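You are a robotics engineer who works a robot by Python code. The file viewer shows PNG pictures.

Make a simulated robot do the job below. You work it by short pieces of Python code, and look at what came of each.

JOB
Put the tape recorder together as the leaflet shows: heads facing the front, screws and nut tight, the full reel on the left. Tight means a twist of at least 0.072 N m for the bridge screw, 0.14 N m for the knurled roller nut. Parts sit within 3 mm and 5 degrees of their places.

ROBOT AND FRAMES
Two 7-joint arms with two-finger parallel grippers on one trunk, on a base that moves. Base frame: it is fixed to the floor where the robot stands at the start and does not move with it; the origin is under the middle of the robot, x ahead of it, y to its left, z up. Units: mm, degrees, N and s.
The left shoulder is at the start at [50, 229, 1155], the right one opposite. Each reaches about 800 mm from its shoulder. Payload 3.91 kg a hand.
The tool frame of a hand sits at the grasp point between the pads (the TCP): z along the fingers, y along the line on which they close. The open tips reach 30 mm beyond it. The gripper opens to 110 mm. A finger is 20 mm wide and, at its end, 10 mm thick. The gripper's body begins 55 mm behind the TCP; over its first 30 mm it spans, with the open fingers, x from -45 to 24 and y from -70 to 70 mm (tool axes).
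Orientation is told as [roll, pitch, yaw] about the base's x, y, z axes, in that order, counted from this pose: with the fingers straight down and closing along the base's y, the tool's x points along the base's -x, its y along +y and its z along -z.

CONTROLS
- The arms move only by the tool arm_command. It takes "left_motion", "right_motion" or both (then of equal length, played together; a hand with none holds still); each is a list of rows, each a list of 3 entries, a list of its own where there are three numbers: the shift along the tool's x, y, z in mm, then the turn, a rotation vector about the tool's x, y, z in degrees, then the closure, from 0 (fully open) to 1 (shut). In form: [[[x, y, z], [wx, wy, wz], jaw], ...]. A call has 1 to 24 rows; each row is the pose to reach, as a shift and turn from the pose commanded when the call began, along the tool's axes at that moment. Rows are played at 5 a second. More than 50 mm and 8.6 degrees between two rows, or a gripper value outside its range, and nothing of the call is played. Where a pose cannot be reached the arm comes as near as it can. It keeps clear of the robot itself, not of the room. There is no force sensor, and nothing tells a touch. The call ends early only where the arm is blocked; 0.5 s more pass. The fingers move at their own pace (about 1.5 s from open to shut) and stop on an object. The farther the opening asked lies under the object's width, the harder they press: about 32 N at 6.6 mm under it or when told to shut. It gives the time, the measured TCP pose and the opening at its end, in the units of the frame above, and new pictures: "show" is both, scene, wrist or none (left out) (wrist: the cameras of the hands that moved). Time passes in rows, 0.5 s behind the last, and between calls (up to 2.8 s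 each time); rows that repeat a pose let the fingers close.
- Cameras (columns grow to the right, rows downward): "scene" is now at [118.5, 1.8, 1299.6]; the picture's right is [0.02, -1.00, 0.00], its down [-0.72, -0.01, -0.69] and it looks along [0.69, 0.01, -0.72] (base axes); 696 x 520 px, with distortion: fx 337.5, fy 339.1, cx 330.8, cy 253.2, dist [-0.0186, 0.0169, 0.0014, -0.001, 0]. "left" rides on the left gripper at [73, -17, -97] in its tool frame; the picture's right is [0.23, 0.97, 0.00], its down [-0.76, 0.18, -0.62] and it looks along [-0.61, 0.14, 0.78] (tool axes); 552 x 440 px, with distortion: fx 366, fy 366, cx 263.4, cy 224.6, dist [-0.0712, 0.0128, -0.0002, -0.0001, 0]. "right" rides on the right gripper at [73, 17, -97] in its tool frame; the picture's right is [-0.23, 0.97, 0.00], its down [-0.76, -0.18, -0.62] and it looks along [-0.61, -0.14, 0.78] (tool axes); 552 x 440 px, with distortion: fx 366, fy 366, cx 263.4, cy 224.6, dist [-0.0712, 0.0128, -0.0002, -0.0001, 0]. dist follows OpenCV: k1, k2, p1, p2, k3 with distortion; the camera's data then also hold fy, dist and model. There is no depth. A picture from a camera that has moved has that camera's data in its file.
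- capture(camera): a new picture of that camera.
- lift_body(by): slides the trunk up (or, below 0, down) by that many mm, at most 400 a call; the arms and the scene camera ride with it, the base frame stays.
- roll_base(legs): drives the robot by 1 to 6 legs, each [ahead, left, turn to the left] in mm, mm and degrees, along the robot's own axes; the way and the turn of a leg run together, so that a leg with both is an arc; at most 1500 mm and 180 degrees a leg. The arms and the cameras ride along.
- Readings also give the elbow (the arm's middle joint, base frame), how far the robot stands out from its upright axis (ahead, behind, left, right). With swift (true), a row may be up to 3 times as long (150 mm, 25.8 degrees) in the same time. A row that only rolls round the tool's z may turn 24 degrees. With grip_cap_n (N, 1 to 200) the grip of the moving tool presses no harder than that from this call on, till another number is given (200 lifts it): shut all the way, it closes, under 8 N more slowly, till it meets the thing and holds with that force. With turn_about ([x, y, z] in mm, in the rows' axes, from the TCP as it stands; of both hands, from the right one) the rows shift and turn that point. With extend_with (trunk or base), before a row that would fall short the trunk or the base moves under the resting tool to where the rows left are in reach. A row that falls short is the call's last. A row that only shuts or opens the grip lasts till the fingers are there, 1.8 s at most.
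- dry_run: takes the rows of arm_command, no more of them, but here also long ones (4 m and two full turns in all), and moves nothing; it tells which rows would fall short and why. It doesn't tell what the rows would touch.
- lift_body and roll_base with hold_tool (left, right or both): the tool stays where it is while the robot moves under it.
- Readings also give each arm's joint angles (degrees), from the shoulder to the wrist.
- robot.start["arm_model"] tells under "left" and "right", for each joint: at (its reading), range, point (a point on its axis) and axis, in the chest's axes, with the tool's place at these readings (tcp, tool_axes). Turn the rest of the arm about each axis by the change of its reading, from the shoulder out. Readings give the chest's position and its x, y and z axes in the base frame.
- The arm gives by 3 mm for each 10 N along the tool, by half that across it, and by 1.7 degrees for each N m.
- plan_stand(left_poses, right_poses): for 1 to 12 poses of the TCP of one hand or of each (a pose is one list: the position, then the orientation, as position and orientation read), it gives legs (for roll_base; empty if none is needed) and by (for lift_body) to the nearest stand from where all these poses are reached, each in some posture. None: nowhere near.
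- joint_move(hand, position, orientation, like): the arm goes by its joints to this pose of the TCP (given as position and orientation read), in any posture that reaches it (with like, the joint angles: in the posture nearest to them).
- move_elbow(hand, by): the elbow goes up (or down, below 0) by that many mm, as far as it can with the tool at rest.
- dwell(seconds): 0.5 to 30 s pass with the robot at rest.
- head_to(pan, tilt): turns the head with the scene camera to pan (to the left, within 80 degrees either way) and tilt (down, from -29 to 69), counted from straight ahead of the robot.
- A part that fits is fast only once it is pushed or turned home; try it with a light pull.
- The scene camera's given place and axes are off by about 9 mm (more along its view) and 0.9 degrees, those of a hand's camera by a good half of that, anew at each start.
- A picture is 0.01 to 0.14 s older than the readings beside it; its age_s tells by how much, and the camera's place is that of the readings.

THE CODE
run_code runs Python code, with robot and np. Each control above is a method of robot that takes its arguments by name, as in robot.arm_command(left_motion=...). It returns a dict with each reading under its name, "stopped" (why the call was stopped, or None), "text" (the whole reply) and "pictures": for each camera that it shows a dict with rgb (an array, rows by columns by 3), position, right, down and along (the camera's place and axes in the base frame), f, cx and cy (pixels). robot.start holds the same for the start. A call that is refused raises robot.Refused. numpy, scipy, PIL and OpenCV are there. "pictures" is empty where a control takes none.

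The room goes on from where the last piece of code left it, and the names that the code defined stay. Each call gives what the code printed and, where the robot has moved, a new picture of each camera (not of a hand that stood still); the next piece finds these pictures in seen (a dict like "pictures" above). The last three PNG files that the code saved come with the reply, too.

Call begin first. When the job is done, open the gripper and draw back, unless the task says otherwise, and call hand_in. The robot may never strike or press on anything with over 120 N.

Request:
begin()

```text
The code runs in /workdir/runs/start0.
clock: 0.0
left_position: [386.2, 156.4, 1210.2]
left_orientation: [0.0, 0.1, 0.1]
left_opening: 109.9
left_joint angles: [114.0, 37.7, -74.1, 100.0, -63.6, 115.2, -108.9]
left_elbow: [282.8, 400.8, 1263.5]
right_position: [307.5, -171.3, 1224.2]
right_orientation: [0.0, 0.0, 0.0]
right_opening: 110.1
right_joint angles: [119.2, 44.4, -70.7, 113.1, -51.8, 115.2, -98.8]
right_elbow: [249.4, -433.4, 1272.2]
trunk travel left (down, up): [-375.0, 128.0]
robot x, y, heading: [0.3, 1.3, 0.1]
stands out: [432.0, 295.0, 471.0, 499.0]
chest position: [0.7, -0.2, 1155.1]
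chest axes: [[1.0, 0.0, 0.0], [0.0, 1.0, 0.0], [0.0, 0.0, 1.0]]
head pan, tilt: [1.2, 46.1]
at 0 s; pictures: scene, right, left
```

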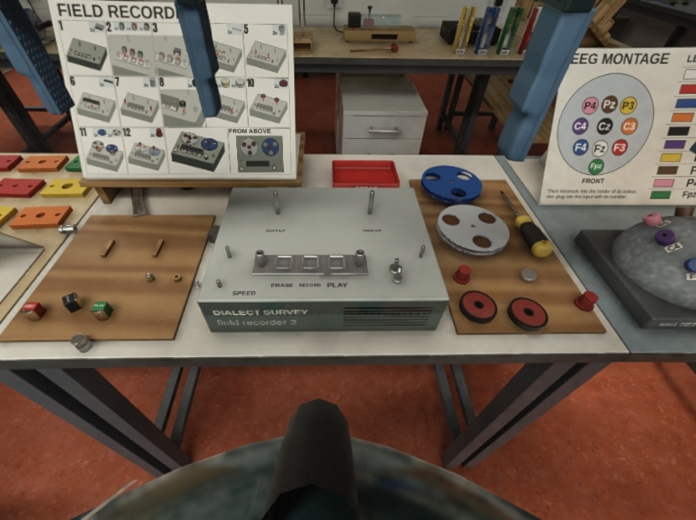

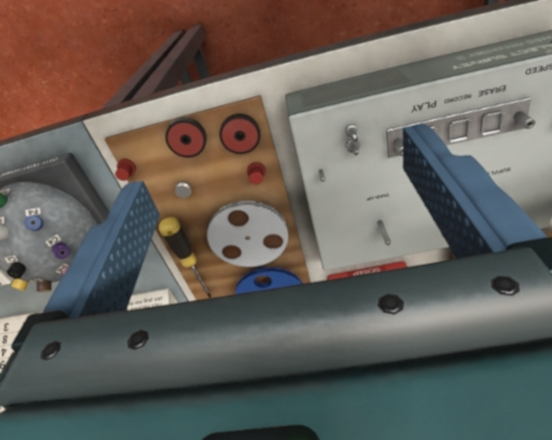

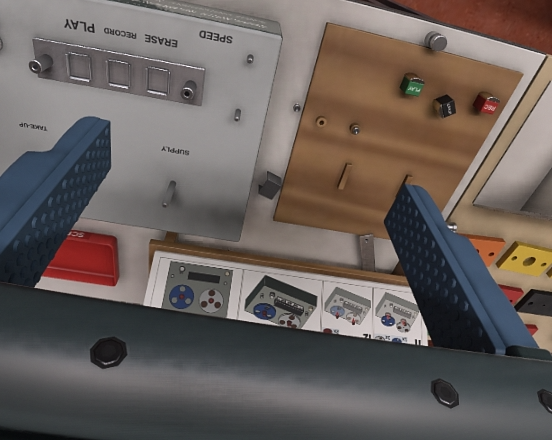

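```python
import numpy as np, cv2, os
from PIL import Image
print(robot.start.keys())
for k,v in robot.start.items():
    if k not in('pictures','text'): print(k,v)
for k,p in robot.start['pictures'].items():
    print(k,{a:b for a,b in p.items() if a!='rgb'})
def save(rgb,name,scale=1,crop=None):
    if crop is not None:
        x0,y0,x1,y1=crop; rgb=rgb[y0:y1,x0:x1]
    if scale!=1: rgb=cv2.resize(np.ascontiguousarray(rgb),None,fx=scale,fy=scale,interpolation=cv2.INTER_CUBIC)
    Image.fromarray(rgb).save(name)
s=robot.start['pictures']['scene']['rgb']
save(s,'a.png',4,(40,0,320,200))
save(s,'b.png',4,(0,170,260,370))
save(s,'c.png',4,(380,150,640,350))
```

```text
dict_keys(['stopped', 'text', 'clock', 'left_position', 'left_orientation', 'left_opening', 'left_joint angles', 'left_elbow', 'right_position', 'right_orientation', 'right_opening', 'right_joint angles', 'right_elbow', 'trunk travel left (down, up)', 'robot x, y, heading', 'stands out', 'chest position', 'chest axes', 'head pan, tilt', 'pictures', 'arm_model'])
stopped None
clock 0.0
left_position [386.2, 156.4, 1210.2]
left_orientation [0.0, 0.1, 0.1]
left_opening 109.9
left_joint angles [114.0, 37.7, -74.1, 100.0, -63.6, 115.2, -108.9]
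left_elbow [282.8, 400.8, 1263.5]
right_position [307.5, -171.3, 1224.2]
right_orientation [0.0, 0.0, 0.0]
right_opening 110.1
right_joint angles [119.2, 44.4, -70.7, 113.1, -51.8, 115.2, -98.8]
right_elbow [249.4, -433.4, 1272.2]
trunk travel left (down, up) [-375.0, 128.0]
robot x, y, heading [0.3, 1.3, 0.1]
stands out [432.0, 295.0, 471.0, 499.0]
chest position [0.7, -0.2, 1155.1]
chest axes [[1.0, 0.0, 0.0], [0.0, 1.0, 0.0], [0.0, 0.0, 1.0]]
head pan, tilt [1.2, 46.1]
arm_model {'left': {'at': [114.03, 37.69, -74.13, 99.98, -63.59, 115.16, -108.86], 'range': [[-66.0, 170.0], [-23.0, 147.0], [-147.0, 147.0], [2.0, 144.0], [-164.0, 164.0], [-115.0, 115.0], [-172.0, 172.0]], 'point': [[50.0, 164.6, 0.0], [50.0, 229.0, 0.0], [117.2, 285.9, 30.0], [282.6, 403.3, 109.7], [326.5, 330.6, 158.6], [386.5, 156.1, 245.5], [386.5, 156.0, 190.5]], 'axis': [[0.0, -1.0, 0.0], [-0.4072, 0.0, 0.9133], [-0.7227, -0.6114, -0.3222], [0.5444, -0.2164, -0.8104], [-0.2942, 0.8555, -0.426], [0.9457, 0.325, -0.0003], [0.0, 0.001, 1.0]], 'slides': [False, False, False, False, False, False, False], 'tcp': [386.5, 155.9, 55.5], 'tool_axes': [[-1.0, -0.0019, 0.0], [-0.0019, 1.0, -0.001], [0.0, -0.001, -1.0]]}, 'right': {'at': [119.23, 44.43, -70.73, 113.06, -51.78, 115.16, -98.79], 'range': [[-66.0, 170.0], [-23.0, 147.0], [-147.0, 147.0], [2.0, 144.0], [-164.0, 164.0], [-115.0, 115.0], [-172.0, 172.0]], 'point': [[50.0, -164.6, 0.0], [50.0, -229.0, 0.0], [108.0, -294.1, 32.4], [251.5, -432.5, 120.3], [279.5, -354.3, 172.3], [307.7, -171.8, 259.1], [307.7, -171.8, 204.1]], 'axis': [[0.0, -1.0, 0.0], [0.4883, 0.0, -0.8727], [0.6232, -0.7001, 0.3487], [-0.6625, -0.2356, 0.711], [0.1383, 0.8945, 0.4252], [-0.9883, 0.1528, 0.0], [0.0001, 0.0, -1.0]], 'slides': [False, False, False, False, False, False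, False], 'tcp': [307.7, -171.8, 69.1], 'tool_axes': [[-1.0, 0.0, -0.0001], [0.0, 1.0, 0.0], [0.0001, 0.0, -1.0]]}}
scene {'position': array([ 118.5,    1.8, 1299.6]), 'right': array([ 0.0203, -0.9998,  0.    ]), 'down': array([-0.7204, -0.0147, -0.6934]), 'along': array([ 0.6933,  0.0141, -0.7205]), 'f': 337.5, 'cx': 330.8, 'cy': 253.2, 'fy': 339.1, 'dist': array([-0.0186,  0.0169,  0.0014, -0.001 ,  0.    ]), 'model': 'radial', 'age_s': 0.032}
right {'position': array([ 234.3, -154.9, 1321.3]), 'right': array([ 0.2274,  0.9738, -0.0011]), 'down': array([ 0.7616, -0.1772,  0.6233]), 'along': array([ 0.6068, -0.1426, -0.7819]), 'f': 366.0, 'cx': 263.4, 'cy': 224.6, 'fy': 366.0, 'dist': array([-0.0712,  0.0128, -0.0002, -0.0001,  0.    ]), 'model': 'radial', 'age_s': 0.033}
left {'position': array([ 313.7,  138.5, 1308.2]), 'right': array([-0.23  ,  0.9732, -0.0012]), 'down': array([0.7615, 0.1808, 0.6225]), 'along': array([ 0.606 ,  0.1422, -0.7826]), 'f': 366.0, 'cx': 263.4, 'cy': 224.6, 'fy': 366.0, 'dist': array([-0.0712,  0.0128, -0.0002, -0.0001,  0.    ]), 'model': 'radial', 'age_s': 0.046}
at 0 s; pictures: a.png, b.png, c.png
```

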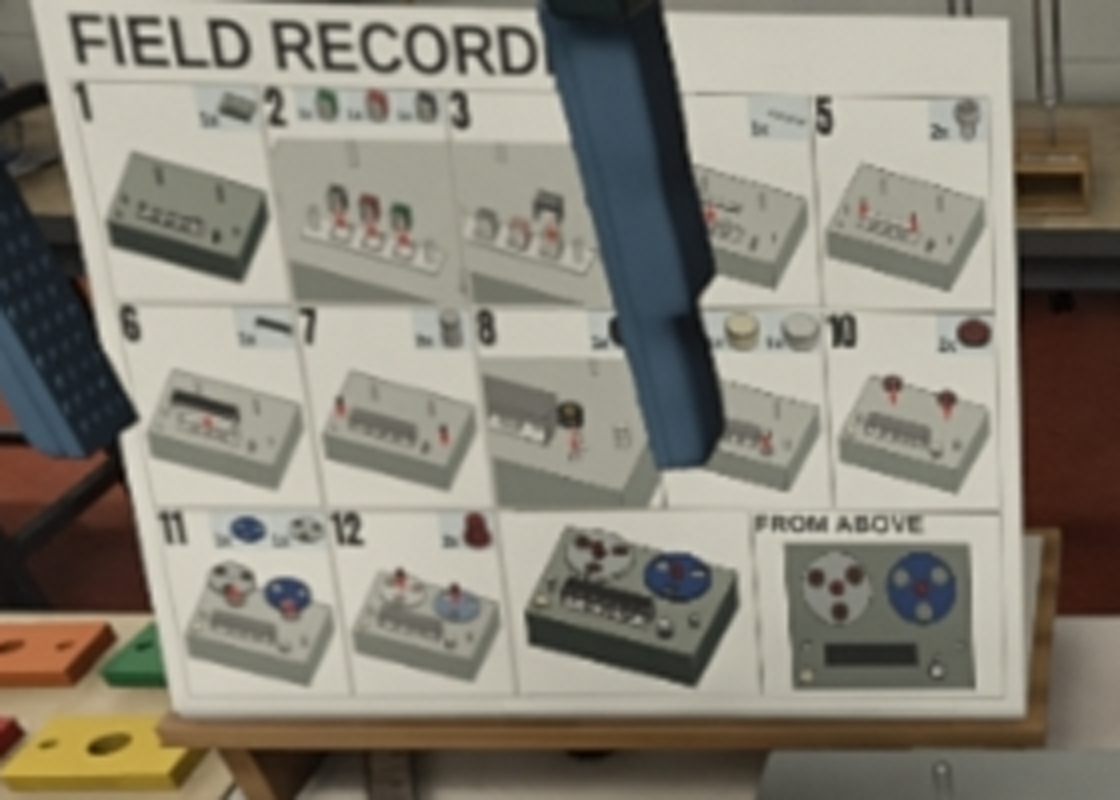

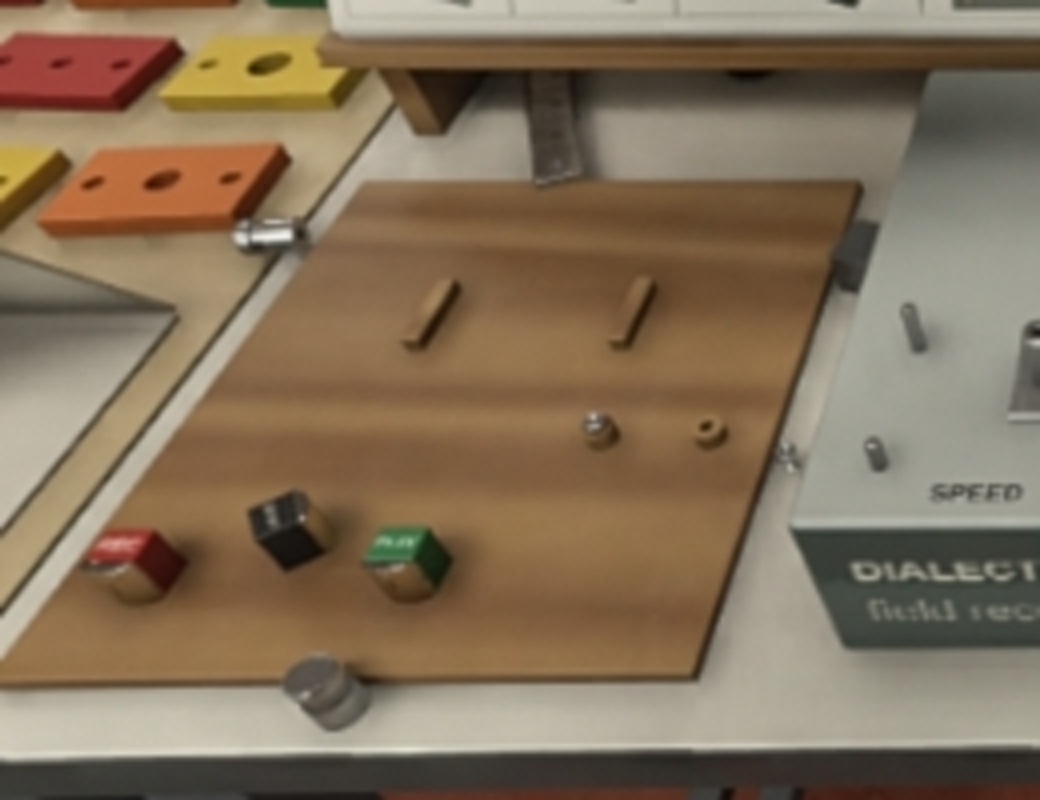

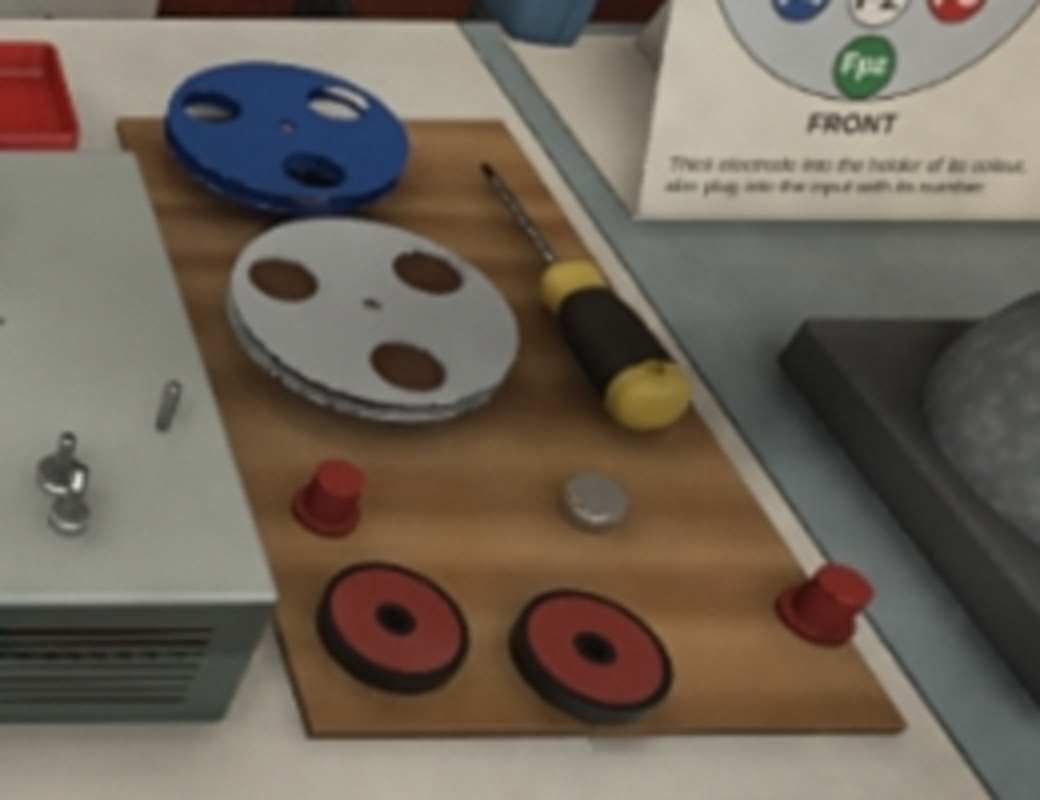

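```python
from scipy.spatial.transform import Rotation as Rot
R0=np.array([[-1,0,0],[0,1,0],[0,0,-1.]])
def o2R(o): return Rot.from_euler('xyz',o,degrees=True).as_matrix()@R0
def R2o(R): return Rot.from_matrix(R@R0.T).as_euler('xyz',degrees=True)
def camK(p): return np.array([[p['f'],0,p['cx']],[0,p.get('fy',p['f']),p['cy']],[0,0,1.]])
def camR(p):
    M=np.array([p['right'],p['down'],p['along']],float).T
    U,_,V=np.linalg.svd(M); return U@V
def ray(p,u,v):
    x=cv2.undistortPointsIter(np.array([[[u,v]]],float),camK(p),np.array(p['dist'],float),None,None,(cv2.TERM_CRITERIA_COUNT|cv2.TERM_CRITERIA_EPS,50,1e-9))[0,0]
    d=camR(p)@np.array([x[0],x[1],1.]); return np.array(p['position'],float),d/np.linalg.norm(d)
def onz(p,u,v,z):
    o,d=ray(p,u,v); return o+d*(z-o[2])/d[2]
def proj(p,P):
    P=np.atleast_2d(np.array(P,float)); X=(P-np.array(p['position']))@camR(p)
    uv,_=cv2.projectPoints(X,np.zeros(3),np.zeros(3),camK(p),np.array(p['dist'],float)); return uv[:,0,:].squeeze()
def tri(obs):
    A=np.zeros((3,3));b=np.zeros(3);rs=[]
    for p,u,v in obs:
        o,d=ray(p,u,v);M=np.eye(3)-np.outer(d,d);A+=M;b+=M@o;rs.append((o,d))
    X=np.linalg.solve(A,b)
    return X,[round(float(np.linalg.norm(np.cross(X-o,d))),2) for o,d in rs]
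np.set_printoptions(precision=2,suppress=True,linewidth=160)
S=robot.start['pictures']
print('FL top',tri([(S['scene'],198,301),(S['left'],282,36)]))
print('FR top',tri([(S['scene'],449,299),(S['right'],290,117)]))
print('mat L FR',tri([(S['scene'],174,339),(S['left'],327,23)]))
print('mat L BR',tri([(S['scene'],215,215),(S['left'],274,219)]))
print('mat R FR',tri([(S['scene'],606,332),(S['right'],106,139)]))
print('mat R FL',tri([(S['scene'],457,334),(S['right'],261,95)]))
print('leaflet BR',tri([(S['scene'],296,179),(S['left'],156,251)]))
print('spindle L top',tri([(S['scene'],276,191),(S['left'],166,203)]))
print('spindle R top',tri([(S['scene'],372,191),(S['right'],387,243)]))
```

```text
FL top (array([374.52, 174.18, 944.8 ]), [4.62, 4.62])
FR top (array([ 405.79, -161.78,  909.12]), [1.98, 1.98])
mat L FR (array([362.89, 225.82, 868.65]), [5.7, 5.7])
mat L BR (array([627.88, 233.82, 878.2 ]), [6.12, 6.12])
mat R FR (array([ 409.6 , -435.22,  824.67]), [1.31, 1.31])
mat R FL (array([ 402.02, -196.22,  821.33]), [2.25, 2.25])
leaflet BR (array([679.1 ,  76.26, 930.96]), [7.24, 7.24])
spindle L top (array([549.72,  92.25, 992.39]), [4.38, 4.38])
spindle R top (array([596.34, -62.45, 951.83]), [5.44, 5.44])
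at 0 s; pictures: none, as the robot has not moved
```

```python
import pickle, time
ST={'last':robot.start}
CMD={h:(np.array(robot.start[h+'_position'],float),o2R(robot.start[h+'_orientation'])) for h in('left','right')}
JAW={'left':0.0,'right':0.0}
def meas(h):
    r=ST['last']; return np.array(r[h+'_position'],float),o2R(r[h+'_orientation'])
def sync(h): CMD[h]=meas(h)
def upd(r):
    if 'left_position' in r: ST['last']=r
    return r
def rep(h):
    r=ST['last'];p,R=meas(h)
    e=p-CMD[h][0]
    print(h,'pos',p,'ori',np.array(r[h+'_orientation']),'open',r[h+'_opening'],'err',e,'t',r['clock'],'stopped',r['stopped'])
def jaw_of(w): return float(np.clip(1-w/110.,0,1))
def mkrows(h,way,step=40,astep=7.5,hold=0):
    p0,Rs=CMD[h]; rows=[];poses=[];pp,RR=p0,Rs;j=JAW[h]
    for (p,R,jw) in way:
        p=pp if p is None else np.array(p,float); R=RR if R is None else R; jw=j if jw is None else jw
        rv=Rot.from_matrix(RR.T@R).as_rotvec(); ang=np.degrees(np.linalg.norm(rv))
        pure=np.linalg.norm(p-pp)<1e-6 and np.linalg.norm(rv[:2])<1e-6
        n=max(1,int(np.ceil(np.linalg.norm(p-pp)/step-1e-9)),int(np.ceil(ang/(astep if not pure else max(astep,astep*2.6))-1e-9)))
        for i in range(1,n+1):
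            t=i/n; poses.append((pp+(p-pp)*t,RR@Rot.from_rotvec(rv*t).as_matrix(),jw))
        pp,RR,j=p,R,jw
    poses+= [poses[-1]]*hold
    return poses
def torows(h,poses):
    p0,Rs=CMD[h]
    return [[list(map(float,Rs.T@(p-p0))),list(map(float,Rot.from_matrix(Rs.T@R).as_rotvec(degrees=True))),float(j)] for p,R,j in poses]
def play(h,poses,quiet=False,**kw):
    r=None
    for i in range(0,len(poses),20):
        ch=poses[i:i+20]
        r=upd(robot.arm_command(**{h+'_motion':torows(h,ch)},**kw))
        CMD[h]=(ch[-1][0],ch[-1][1]);JAW[h]=ch[-1][2]
        if r['stopped']:
            print('STOPPED',r['stopped']); print(r['text'][:600]); sync(h); break
    if not quiet: rep(h)
    return r
def go(h,p=None,o=None,w=None,step=40,astep=7.5,hold=0,free=False,quiet=False,**kw):
    if free: sync(h)
    R=None if o is None else (o2R(o) if np.ndim(o)==1 else o)
    return play(h,mkrows(h,[(p,R,None if w is None else jaw_of(w))],step,astep,hold),quiet=quiet,**kw)
def dry(h,p,o):
    R=o2R(o) if np.ndim(o)==1 else o
    r=robot.dry_run(**{h+'_motion':torows(h,[(np.array(p,float),R,JAW[h])])}); print(r['text'])
PICS=[]
def cap(c):
    r=robot.capture(camera=c); upd(r); p=dict(r['pictures'][c]); p['cam']=c
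    if c!='scene': p['tp'],p['tR']=meas(c); p['open']=ST['last'][c+'_opening']
    p['id']=len(PICS);PICS.append(p); return p
dry('left',[450,270,1200],[0,-35,0])
r=robot.capture(camera='left');print(r.keys());print(r['text'])
```

```text
every row is in reach
dict_keys(['stopped', 'text', 'taken', 'pictures'])
taken
at 0 s; pictures: scene
```

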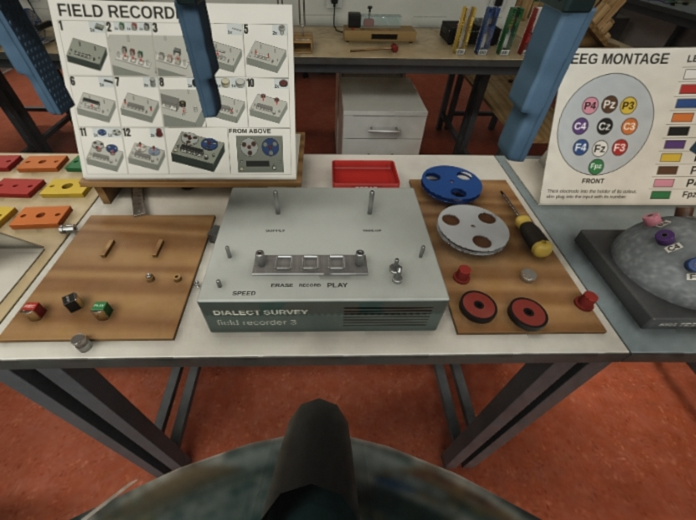

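```python
go('left',[470,280,1180],[0,-35,0])
p=cap('left'); save(np.rot90(p['rgb'],2),'a.png',2.5)
print(p['position'],p['along'])
```

```text
left pos [ 470.7  278.6 1178.9] ori [  0.1 -35.1  -0.4] open 109.9 err [ 0.7 -1.4 -1.1] t 1.5 stopped None
[ 354.8  262.6 1217.5] [ 0.95  0.14 -0.29]
at 2 s; pictures: scene, left, a.png
```

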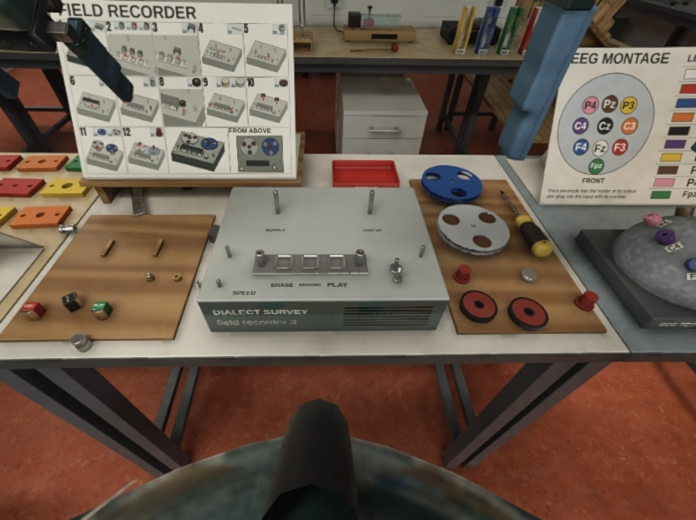

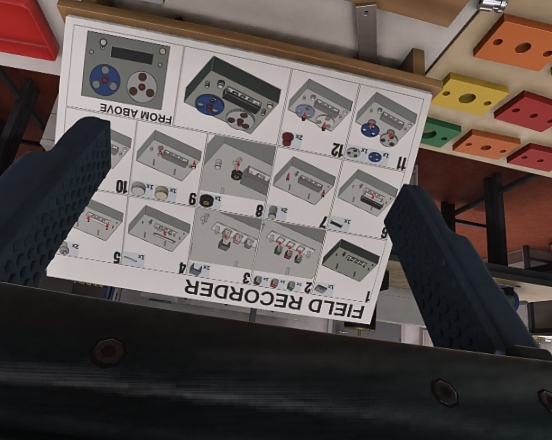

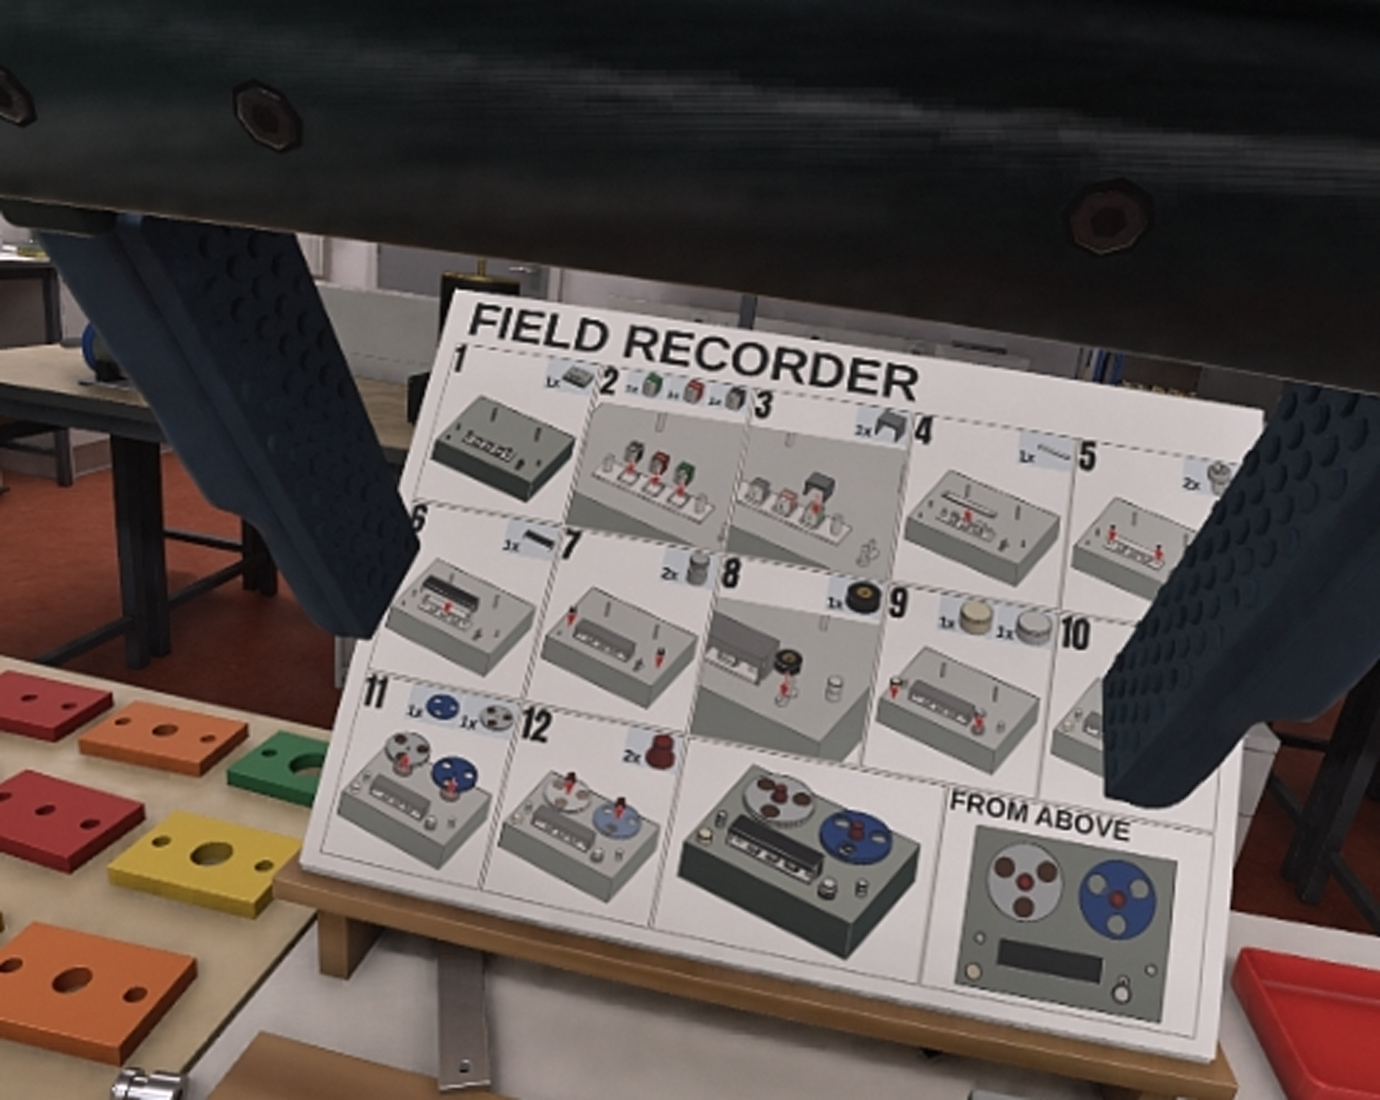

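```python
sc=seen['scene'];L=seen['left']
print('BL',tri([(sc,83,179),(L,431,94)]))
print('BR',tri([(sc,296,179),(L,66,15)]))
print('TR',tri([(sc,292,4),(L,47,276)]))
print('bridge end',tri([(sc,139,215),(L,365,3)]))
```

```text
BL (array([645.75, 471.08, 945.77]), [4.45, 4.45])
BR (array([672.4 ,  79.25, 931.7 ]), [3.07, 3.07])
TR (array([ 817.82,   81.85, 1182.26]), [1.44, 1.44])
bridge end (array([609.47, 374.53, 889.79]), [3.32, 3.32])
at 2 s; pictures: none, as the robot has not moved
```

```python
ims=[]
for i,y in enumerate([360,250,150]):
    go('left',[660,y,1170],[0,-40,-8])
    p=cap('left'); save(np.rot90(p['rgb'],2),'abc'[i]+'.png',3,(60,100,500,440))
```

```text
left pos [ 661.2  359.4 1169.3] ori [ -0.1 -39.6  -8. ] open 109.9 err [ 1.2 -0.6 -0.7] t 3.2 stopped None
left pos [ 661.2  249.  1171. ] ori [  0.1 -40.   -7.9] open 109.9 err [ 1.2 -1.   1. ] t 4.3 stopped None
left pos [ 659.7  148.8 1169.8] ori [  0.2 -39.9  -8. ] open 109.9 err [-0.3 -1.2 -0.2] t 5.4 stopped None
at 5 s; pictures: scene, left, a.png, b.png, c.png
```

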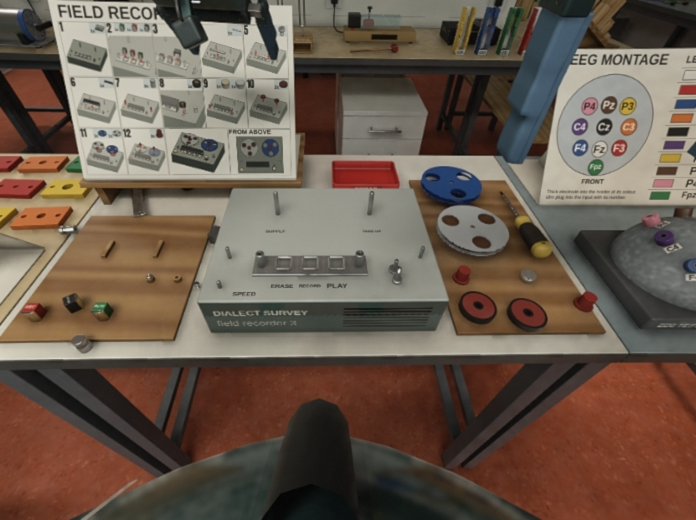

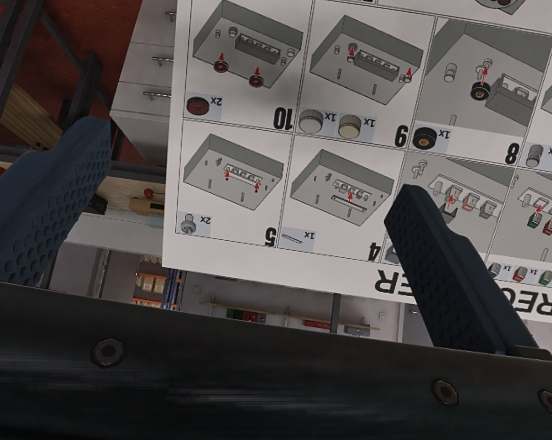

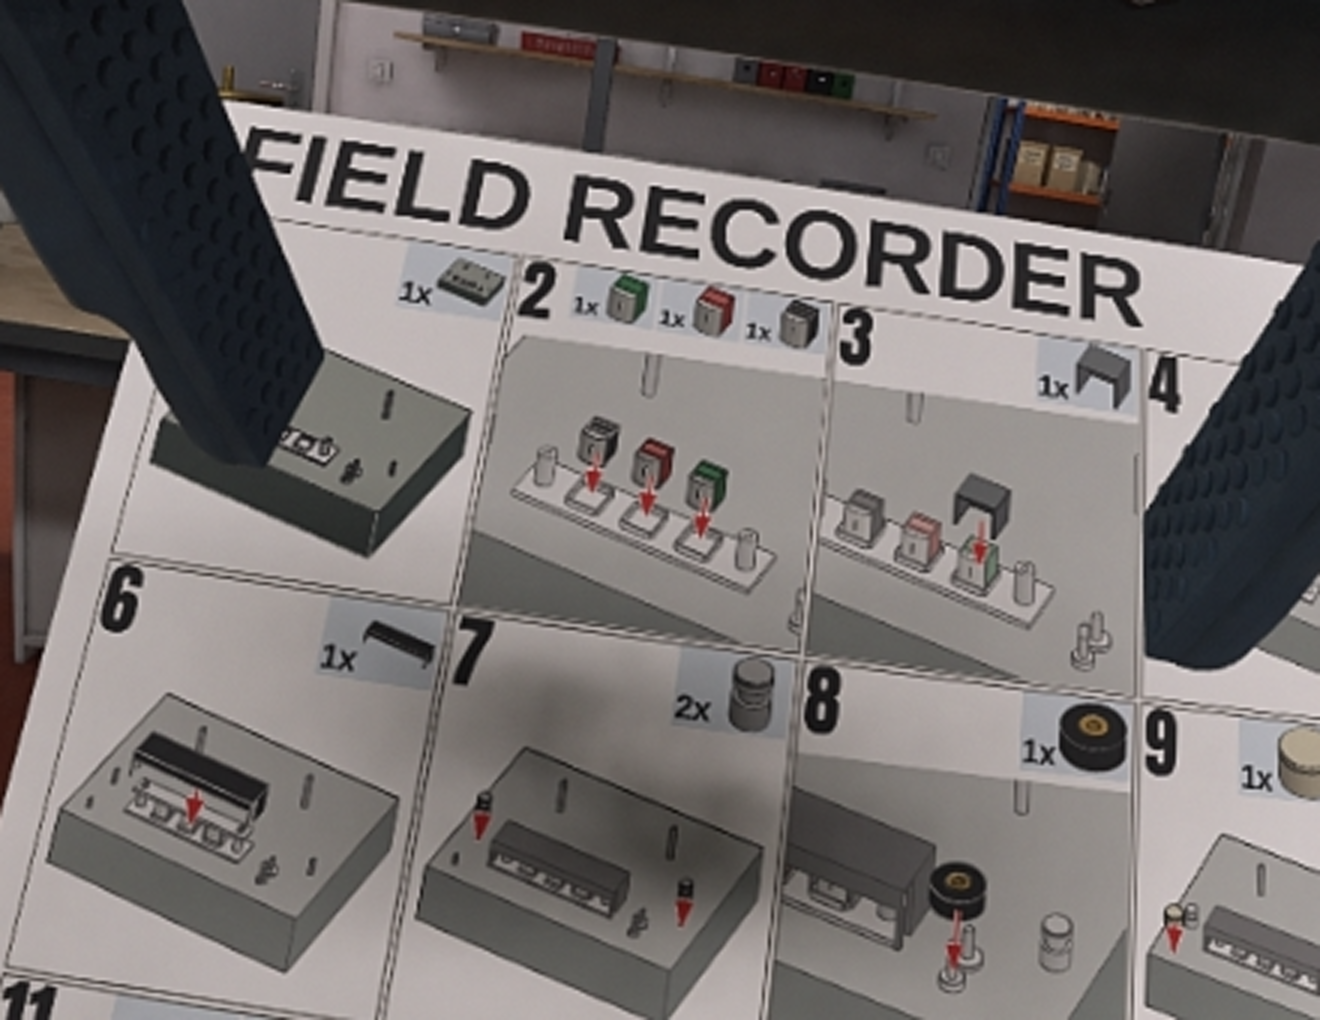

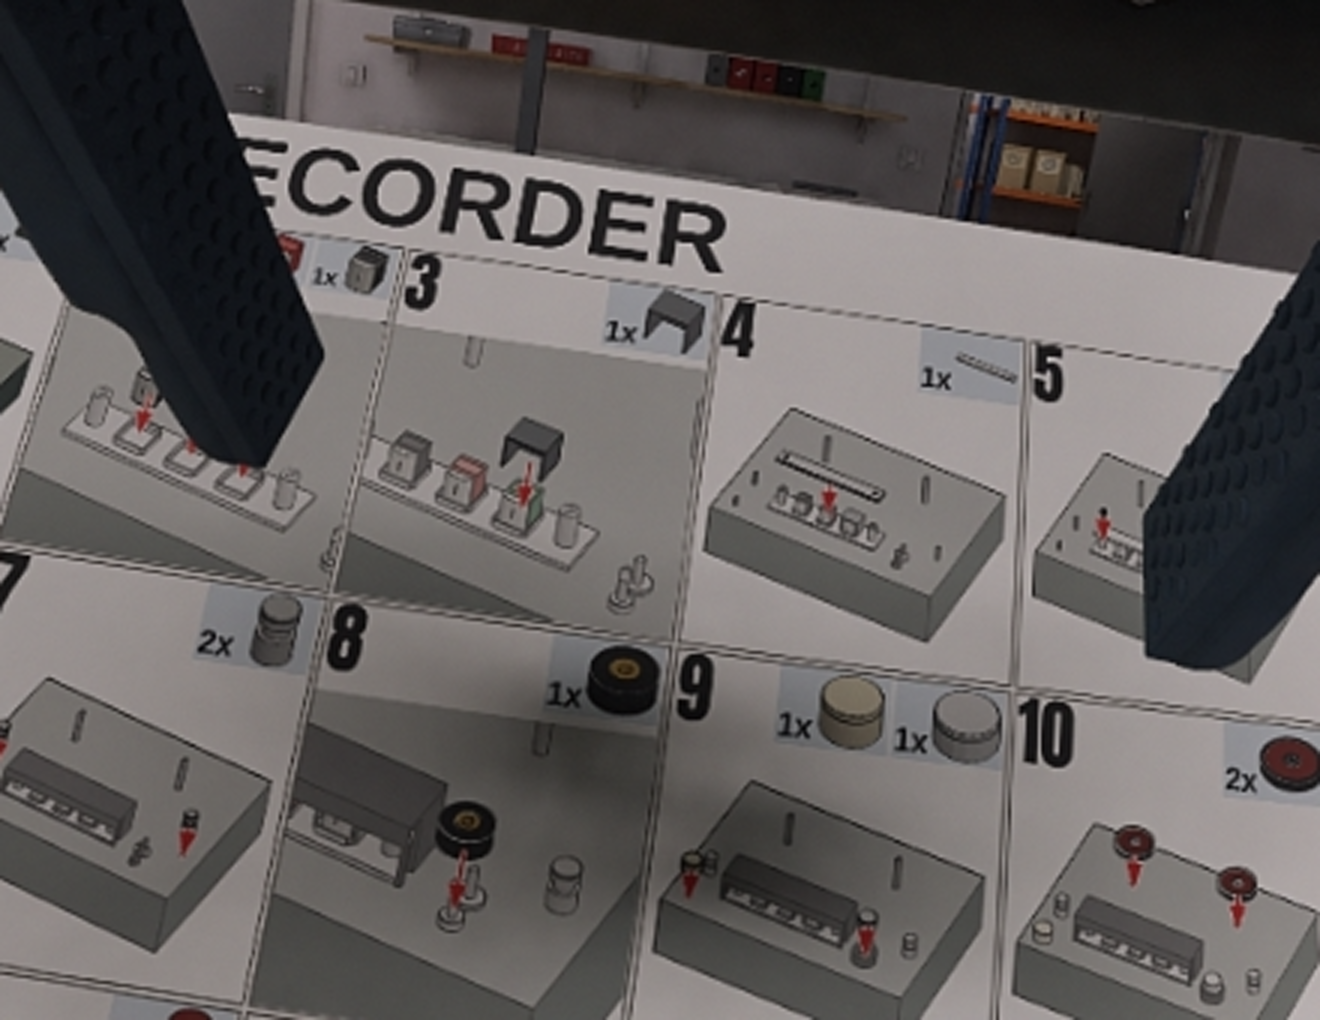

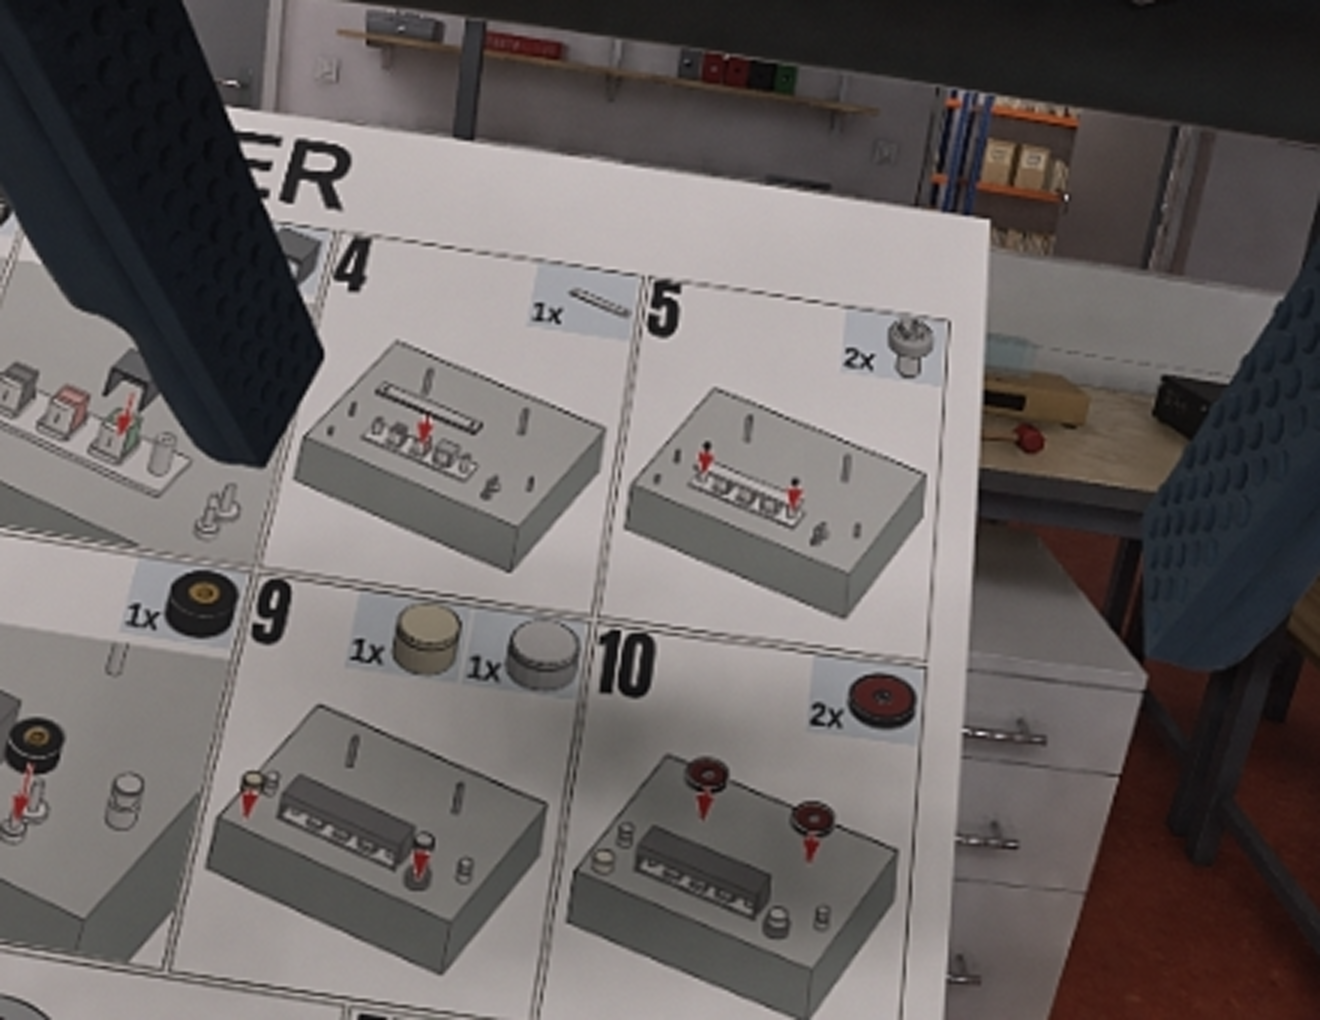

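```python
go('left',[600,180,1090],[0,-28,-8])
p=cap('left'); save(np.rot90(p['rgb'],2),'a.png',3,(60,100,500,440))
go('left',[600,340,1090],[0,-28,-8])
p=cap('left'); save(np.rot90(p['rgb'],2),'b.png',3,(60,100,500,440))
go('left',[520,300,1010],[0,-25,-8])
p=cap('left'); save(np.rot90(p['rgb'],2),'c.png',2.5,(0,100,552,440))
```

```text
left pos [ 600.8  180.3 1090.4] ori [  0.  -28.3  -7.9] open 109.9 err [0.8 0.3 0.4] t 6.5 stopped None
left pos [ 600.1  338.3 1090.2] ori [ -0.3 -28.4  -7.9] open 109.9 err [ 0.1 -1.7  0.2] t 7.8 stopped None
left pos [ 519.7  297.8 1007.6] ori [  0.2 -25.1  -7.8] open 109.9 err [-0.3 -2.2 -2.4] t 9.0 stopped None
at 9 s; pictures: scene, left, a.png, b.png, c.png
```

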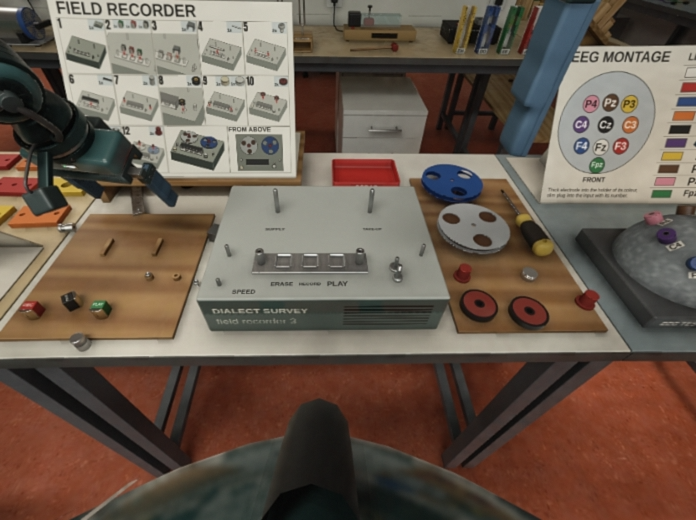

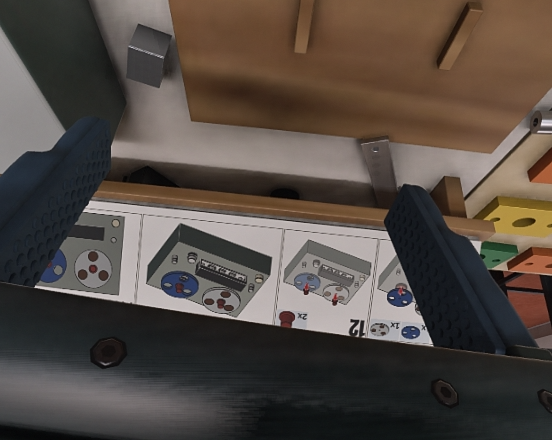

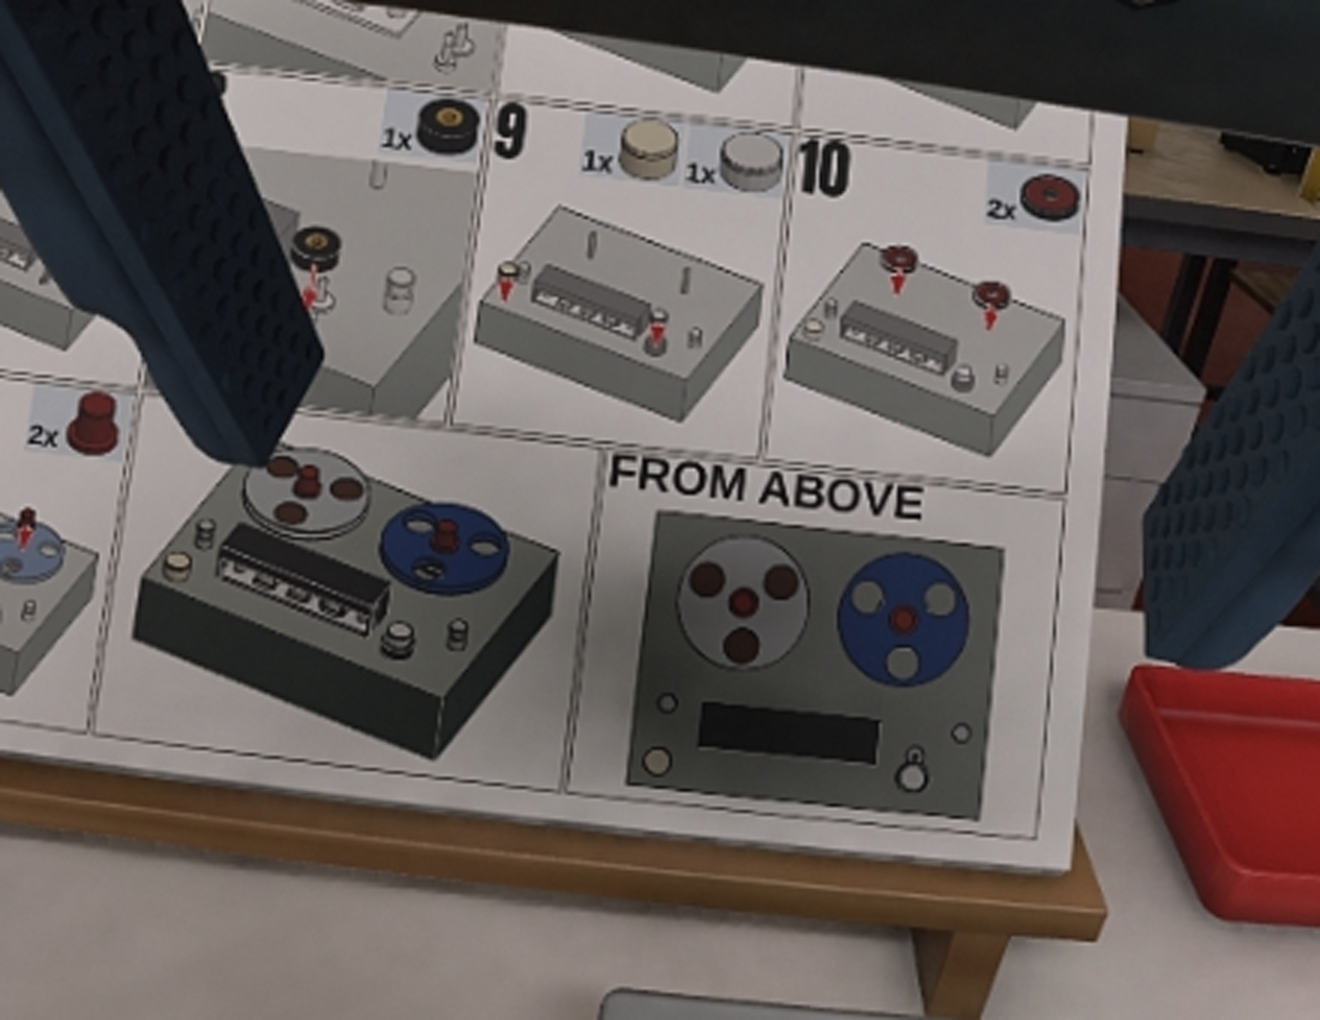

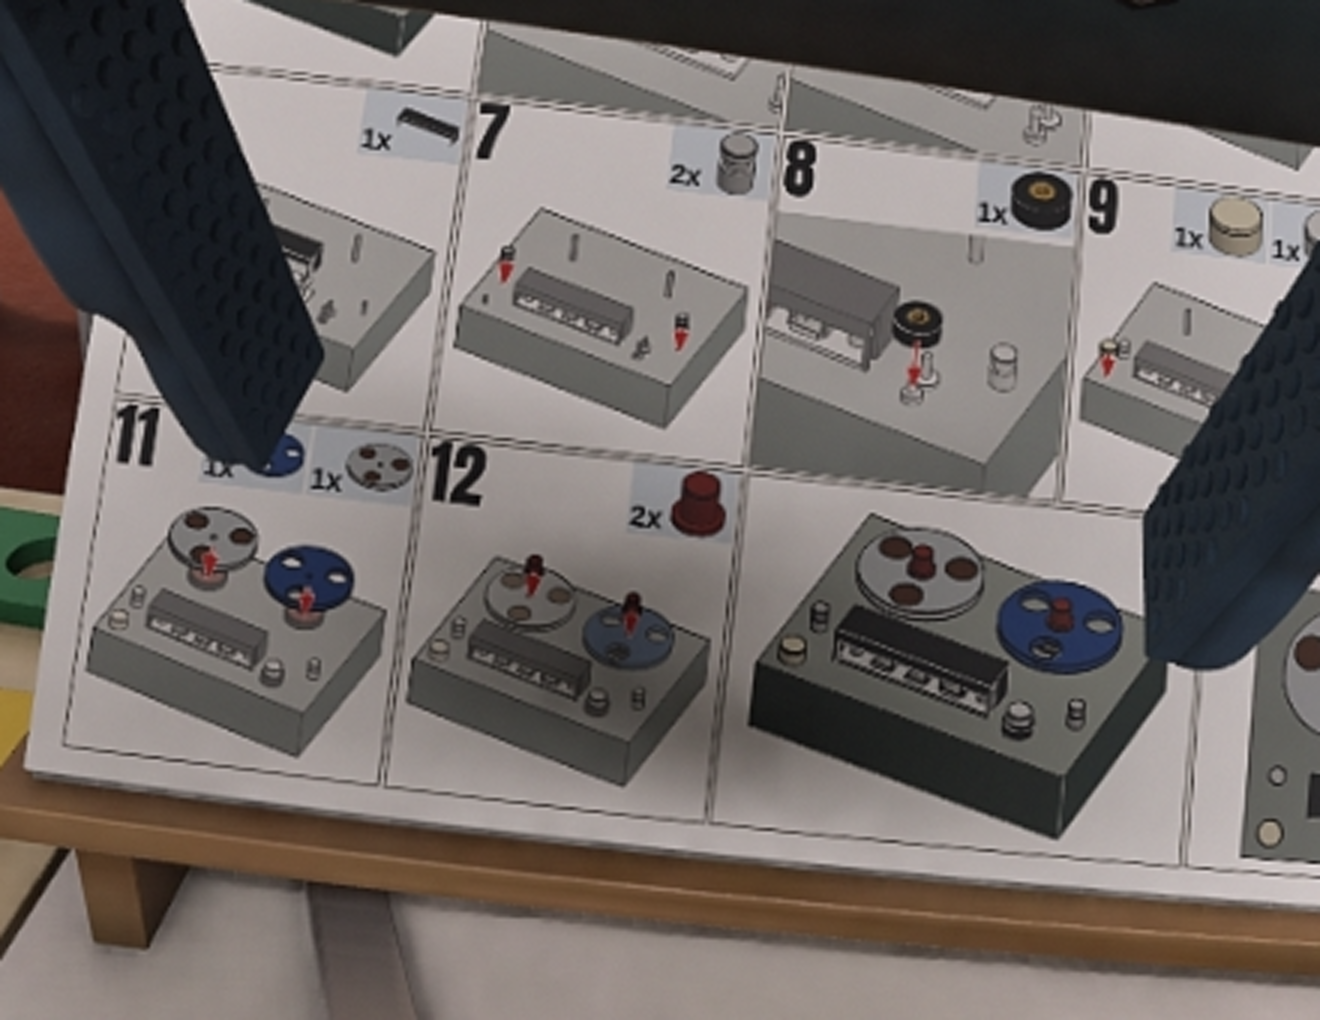

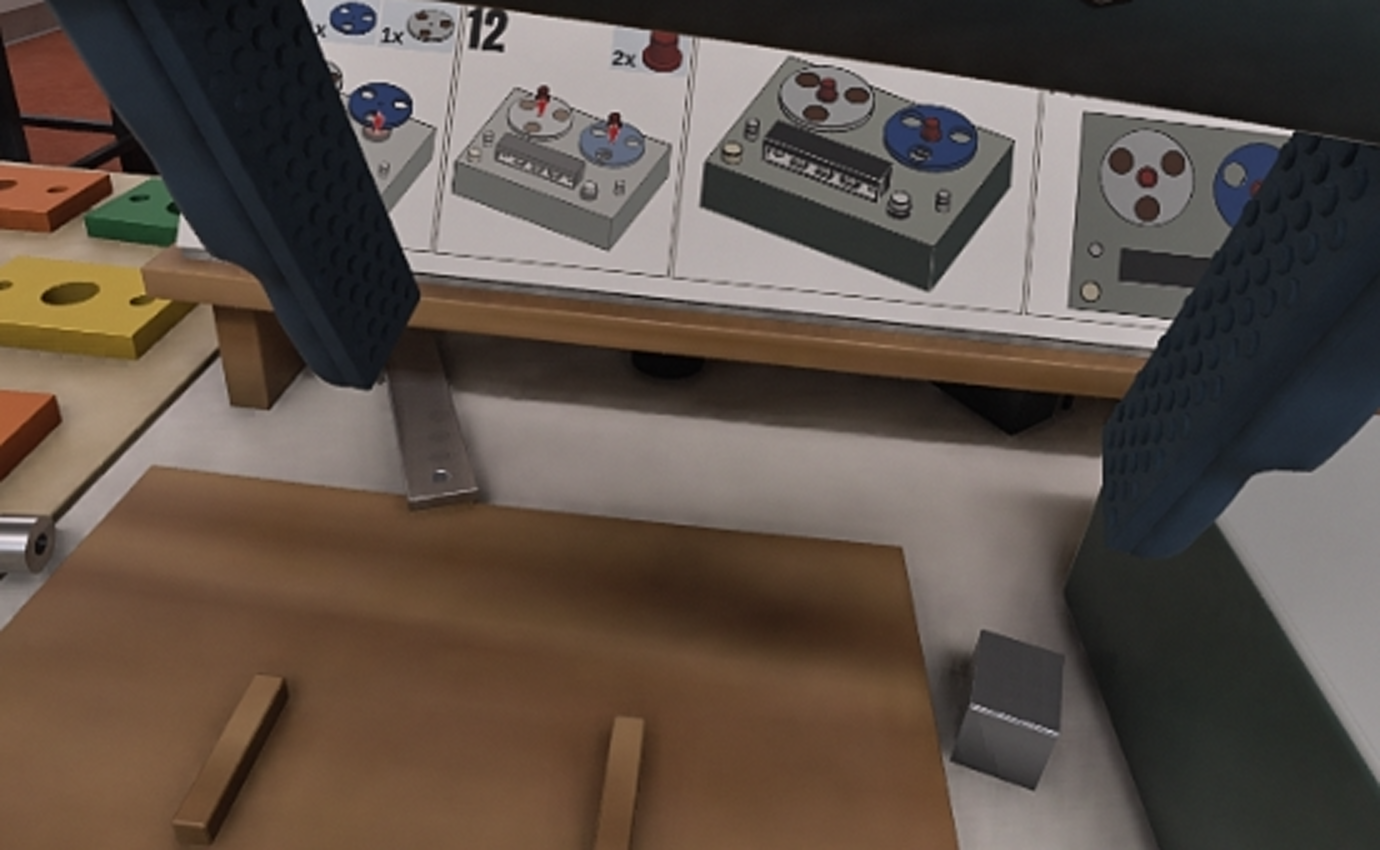

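```python
for i in range(3):
    upd(robot.dwell(seconds=0.5)); rep('left')
pa=PICS[-1];pb=PICS[-2]
# table height from bridge hole / easel foot
print('foot',tri([(pa,552-1-230/2.5,440-1-(100+405/2.5)),(pb,552-1-(60+95/3),440-1-(100+945/3))]))
p0=PICS[0]
print('bridge hole',tri([(pa,376,149),(p0,551-465/2.5,439-1068/2.5)]))
print('mat corner',tri([(pa,491,153),(p0,551-265/2.5,439-1035/2.5)]))
print('mat corner2',tri([(pa,190,121),(S['left'],274,219)]))
dry('left',[520,300,930],[0,-45,-8])
```

```text
left pos [ 520.   297.7 1008. ] ori [  0.2 -25.1  -7.8] open 109.9 err [ 0.  -2.3 -2. ] t 9.5 stopped None
left pos [ 520.1  297.6 1008.1] ori [  0.2 -25.1  -7.8] open 109.9 err [ 0.1 -2.4 -1.9] t 10.0 stopped None
left pos [ 520.   297.6 1008. ] ori [  0.2 -25.1  -7.8] open 109.9 err [ 0.  -2.4 -2. ] t 10.5 stopped None
foot (array([680.08, 481.72, 853.63]), [0.29, 0.29])
bridge hole (array([642.16, 386.25, 865.99]), [0.14, 0.14])
mat corner (array([628.9 , 477.15, 865.84]), [0.98, 0.98])
mat corner2 (array([644.26, 232.35, 860.47]), [1.47, 1.47])
every row is in reach
at 11 s; pictures: scene
```

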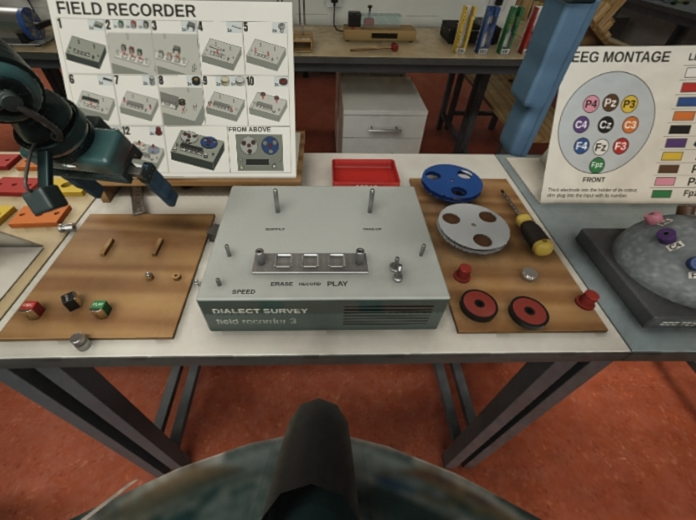

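```python
go('left',[570,300,945],[0,-42,-8],free=True,hold=1)
p=cap('left'); save(np.rot90(p['rgb'],2),'a.png',2.5,(0,100,552,440))
def bright(rgb,g=0.5): return (255*(rgb/255.)**g).astype(np.uint8)
save(bright(np.rot90(p['rgb'],2)),'b.png',4,(120,130,460,300))
```

```text
left pos [569.1 300.2 948.1] ori [ -0.3 -42.   -8. ] open 109.9 err [-0.9  0.2  3.1] t 11.7 stopped None
at 12 s; pictures: scene, left, a.png, b.png
```

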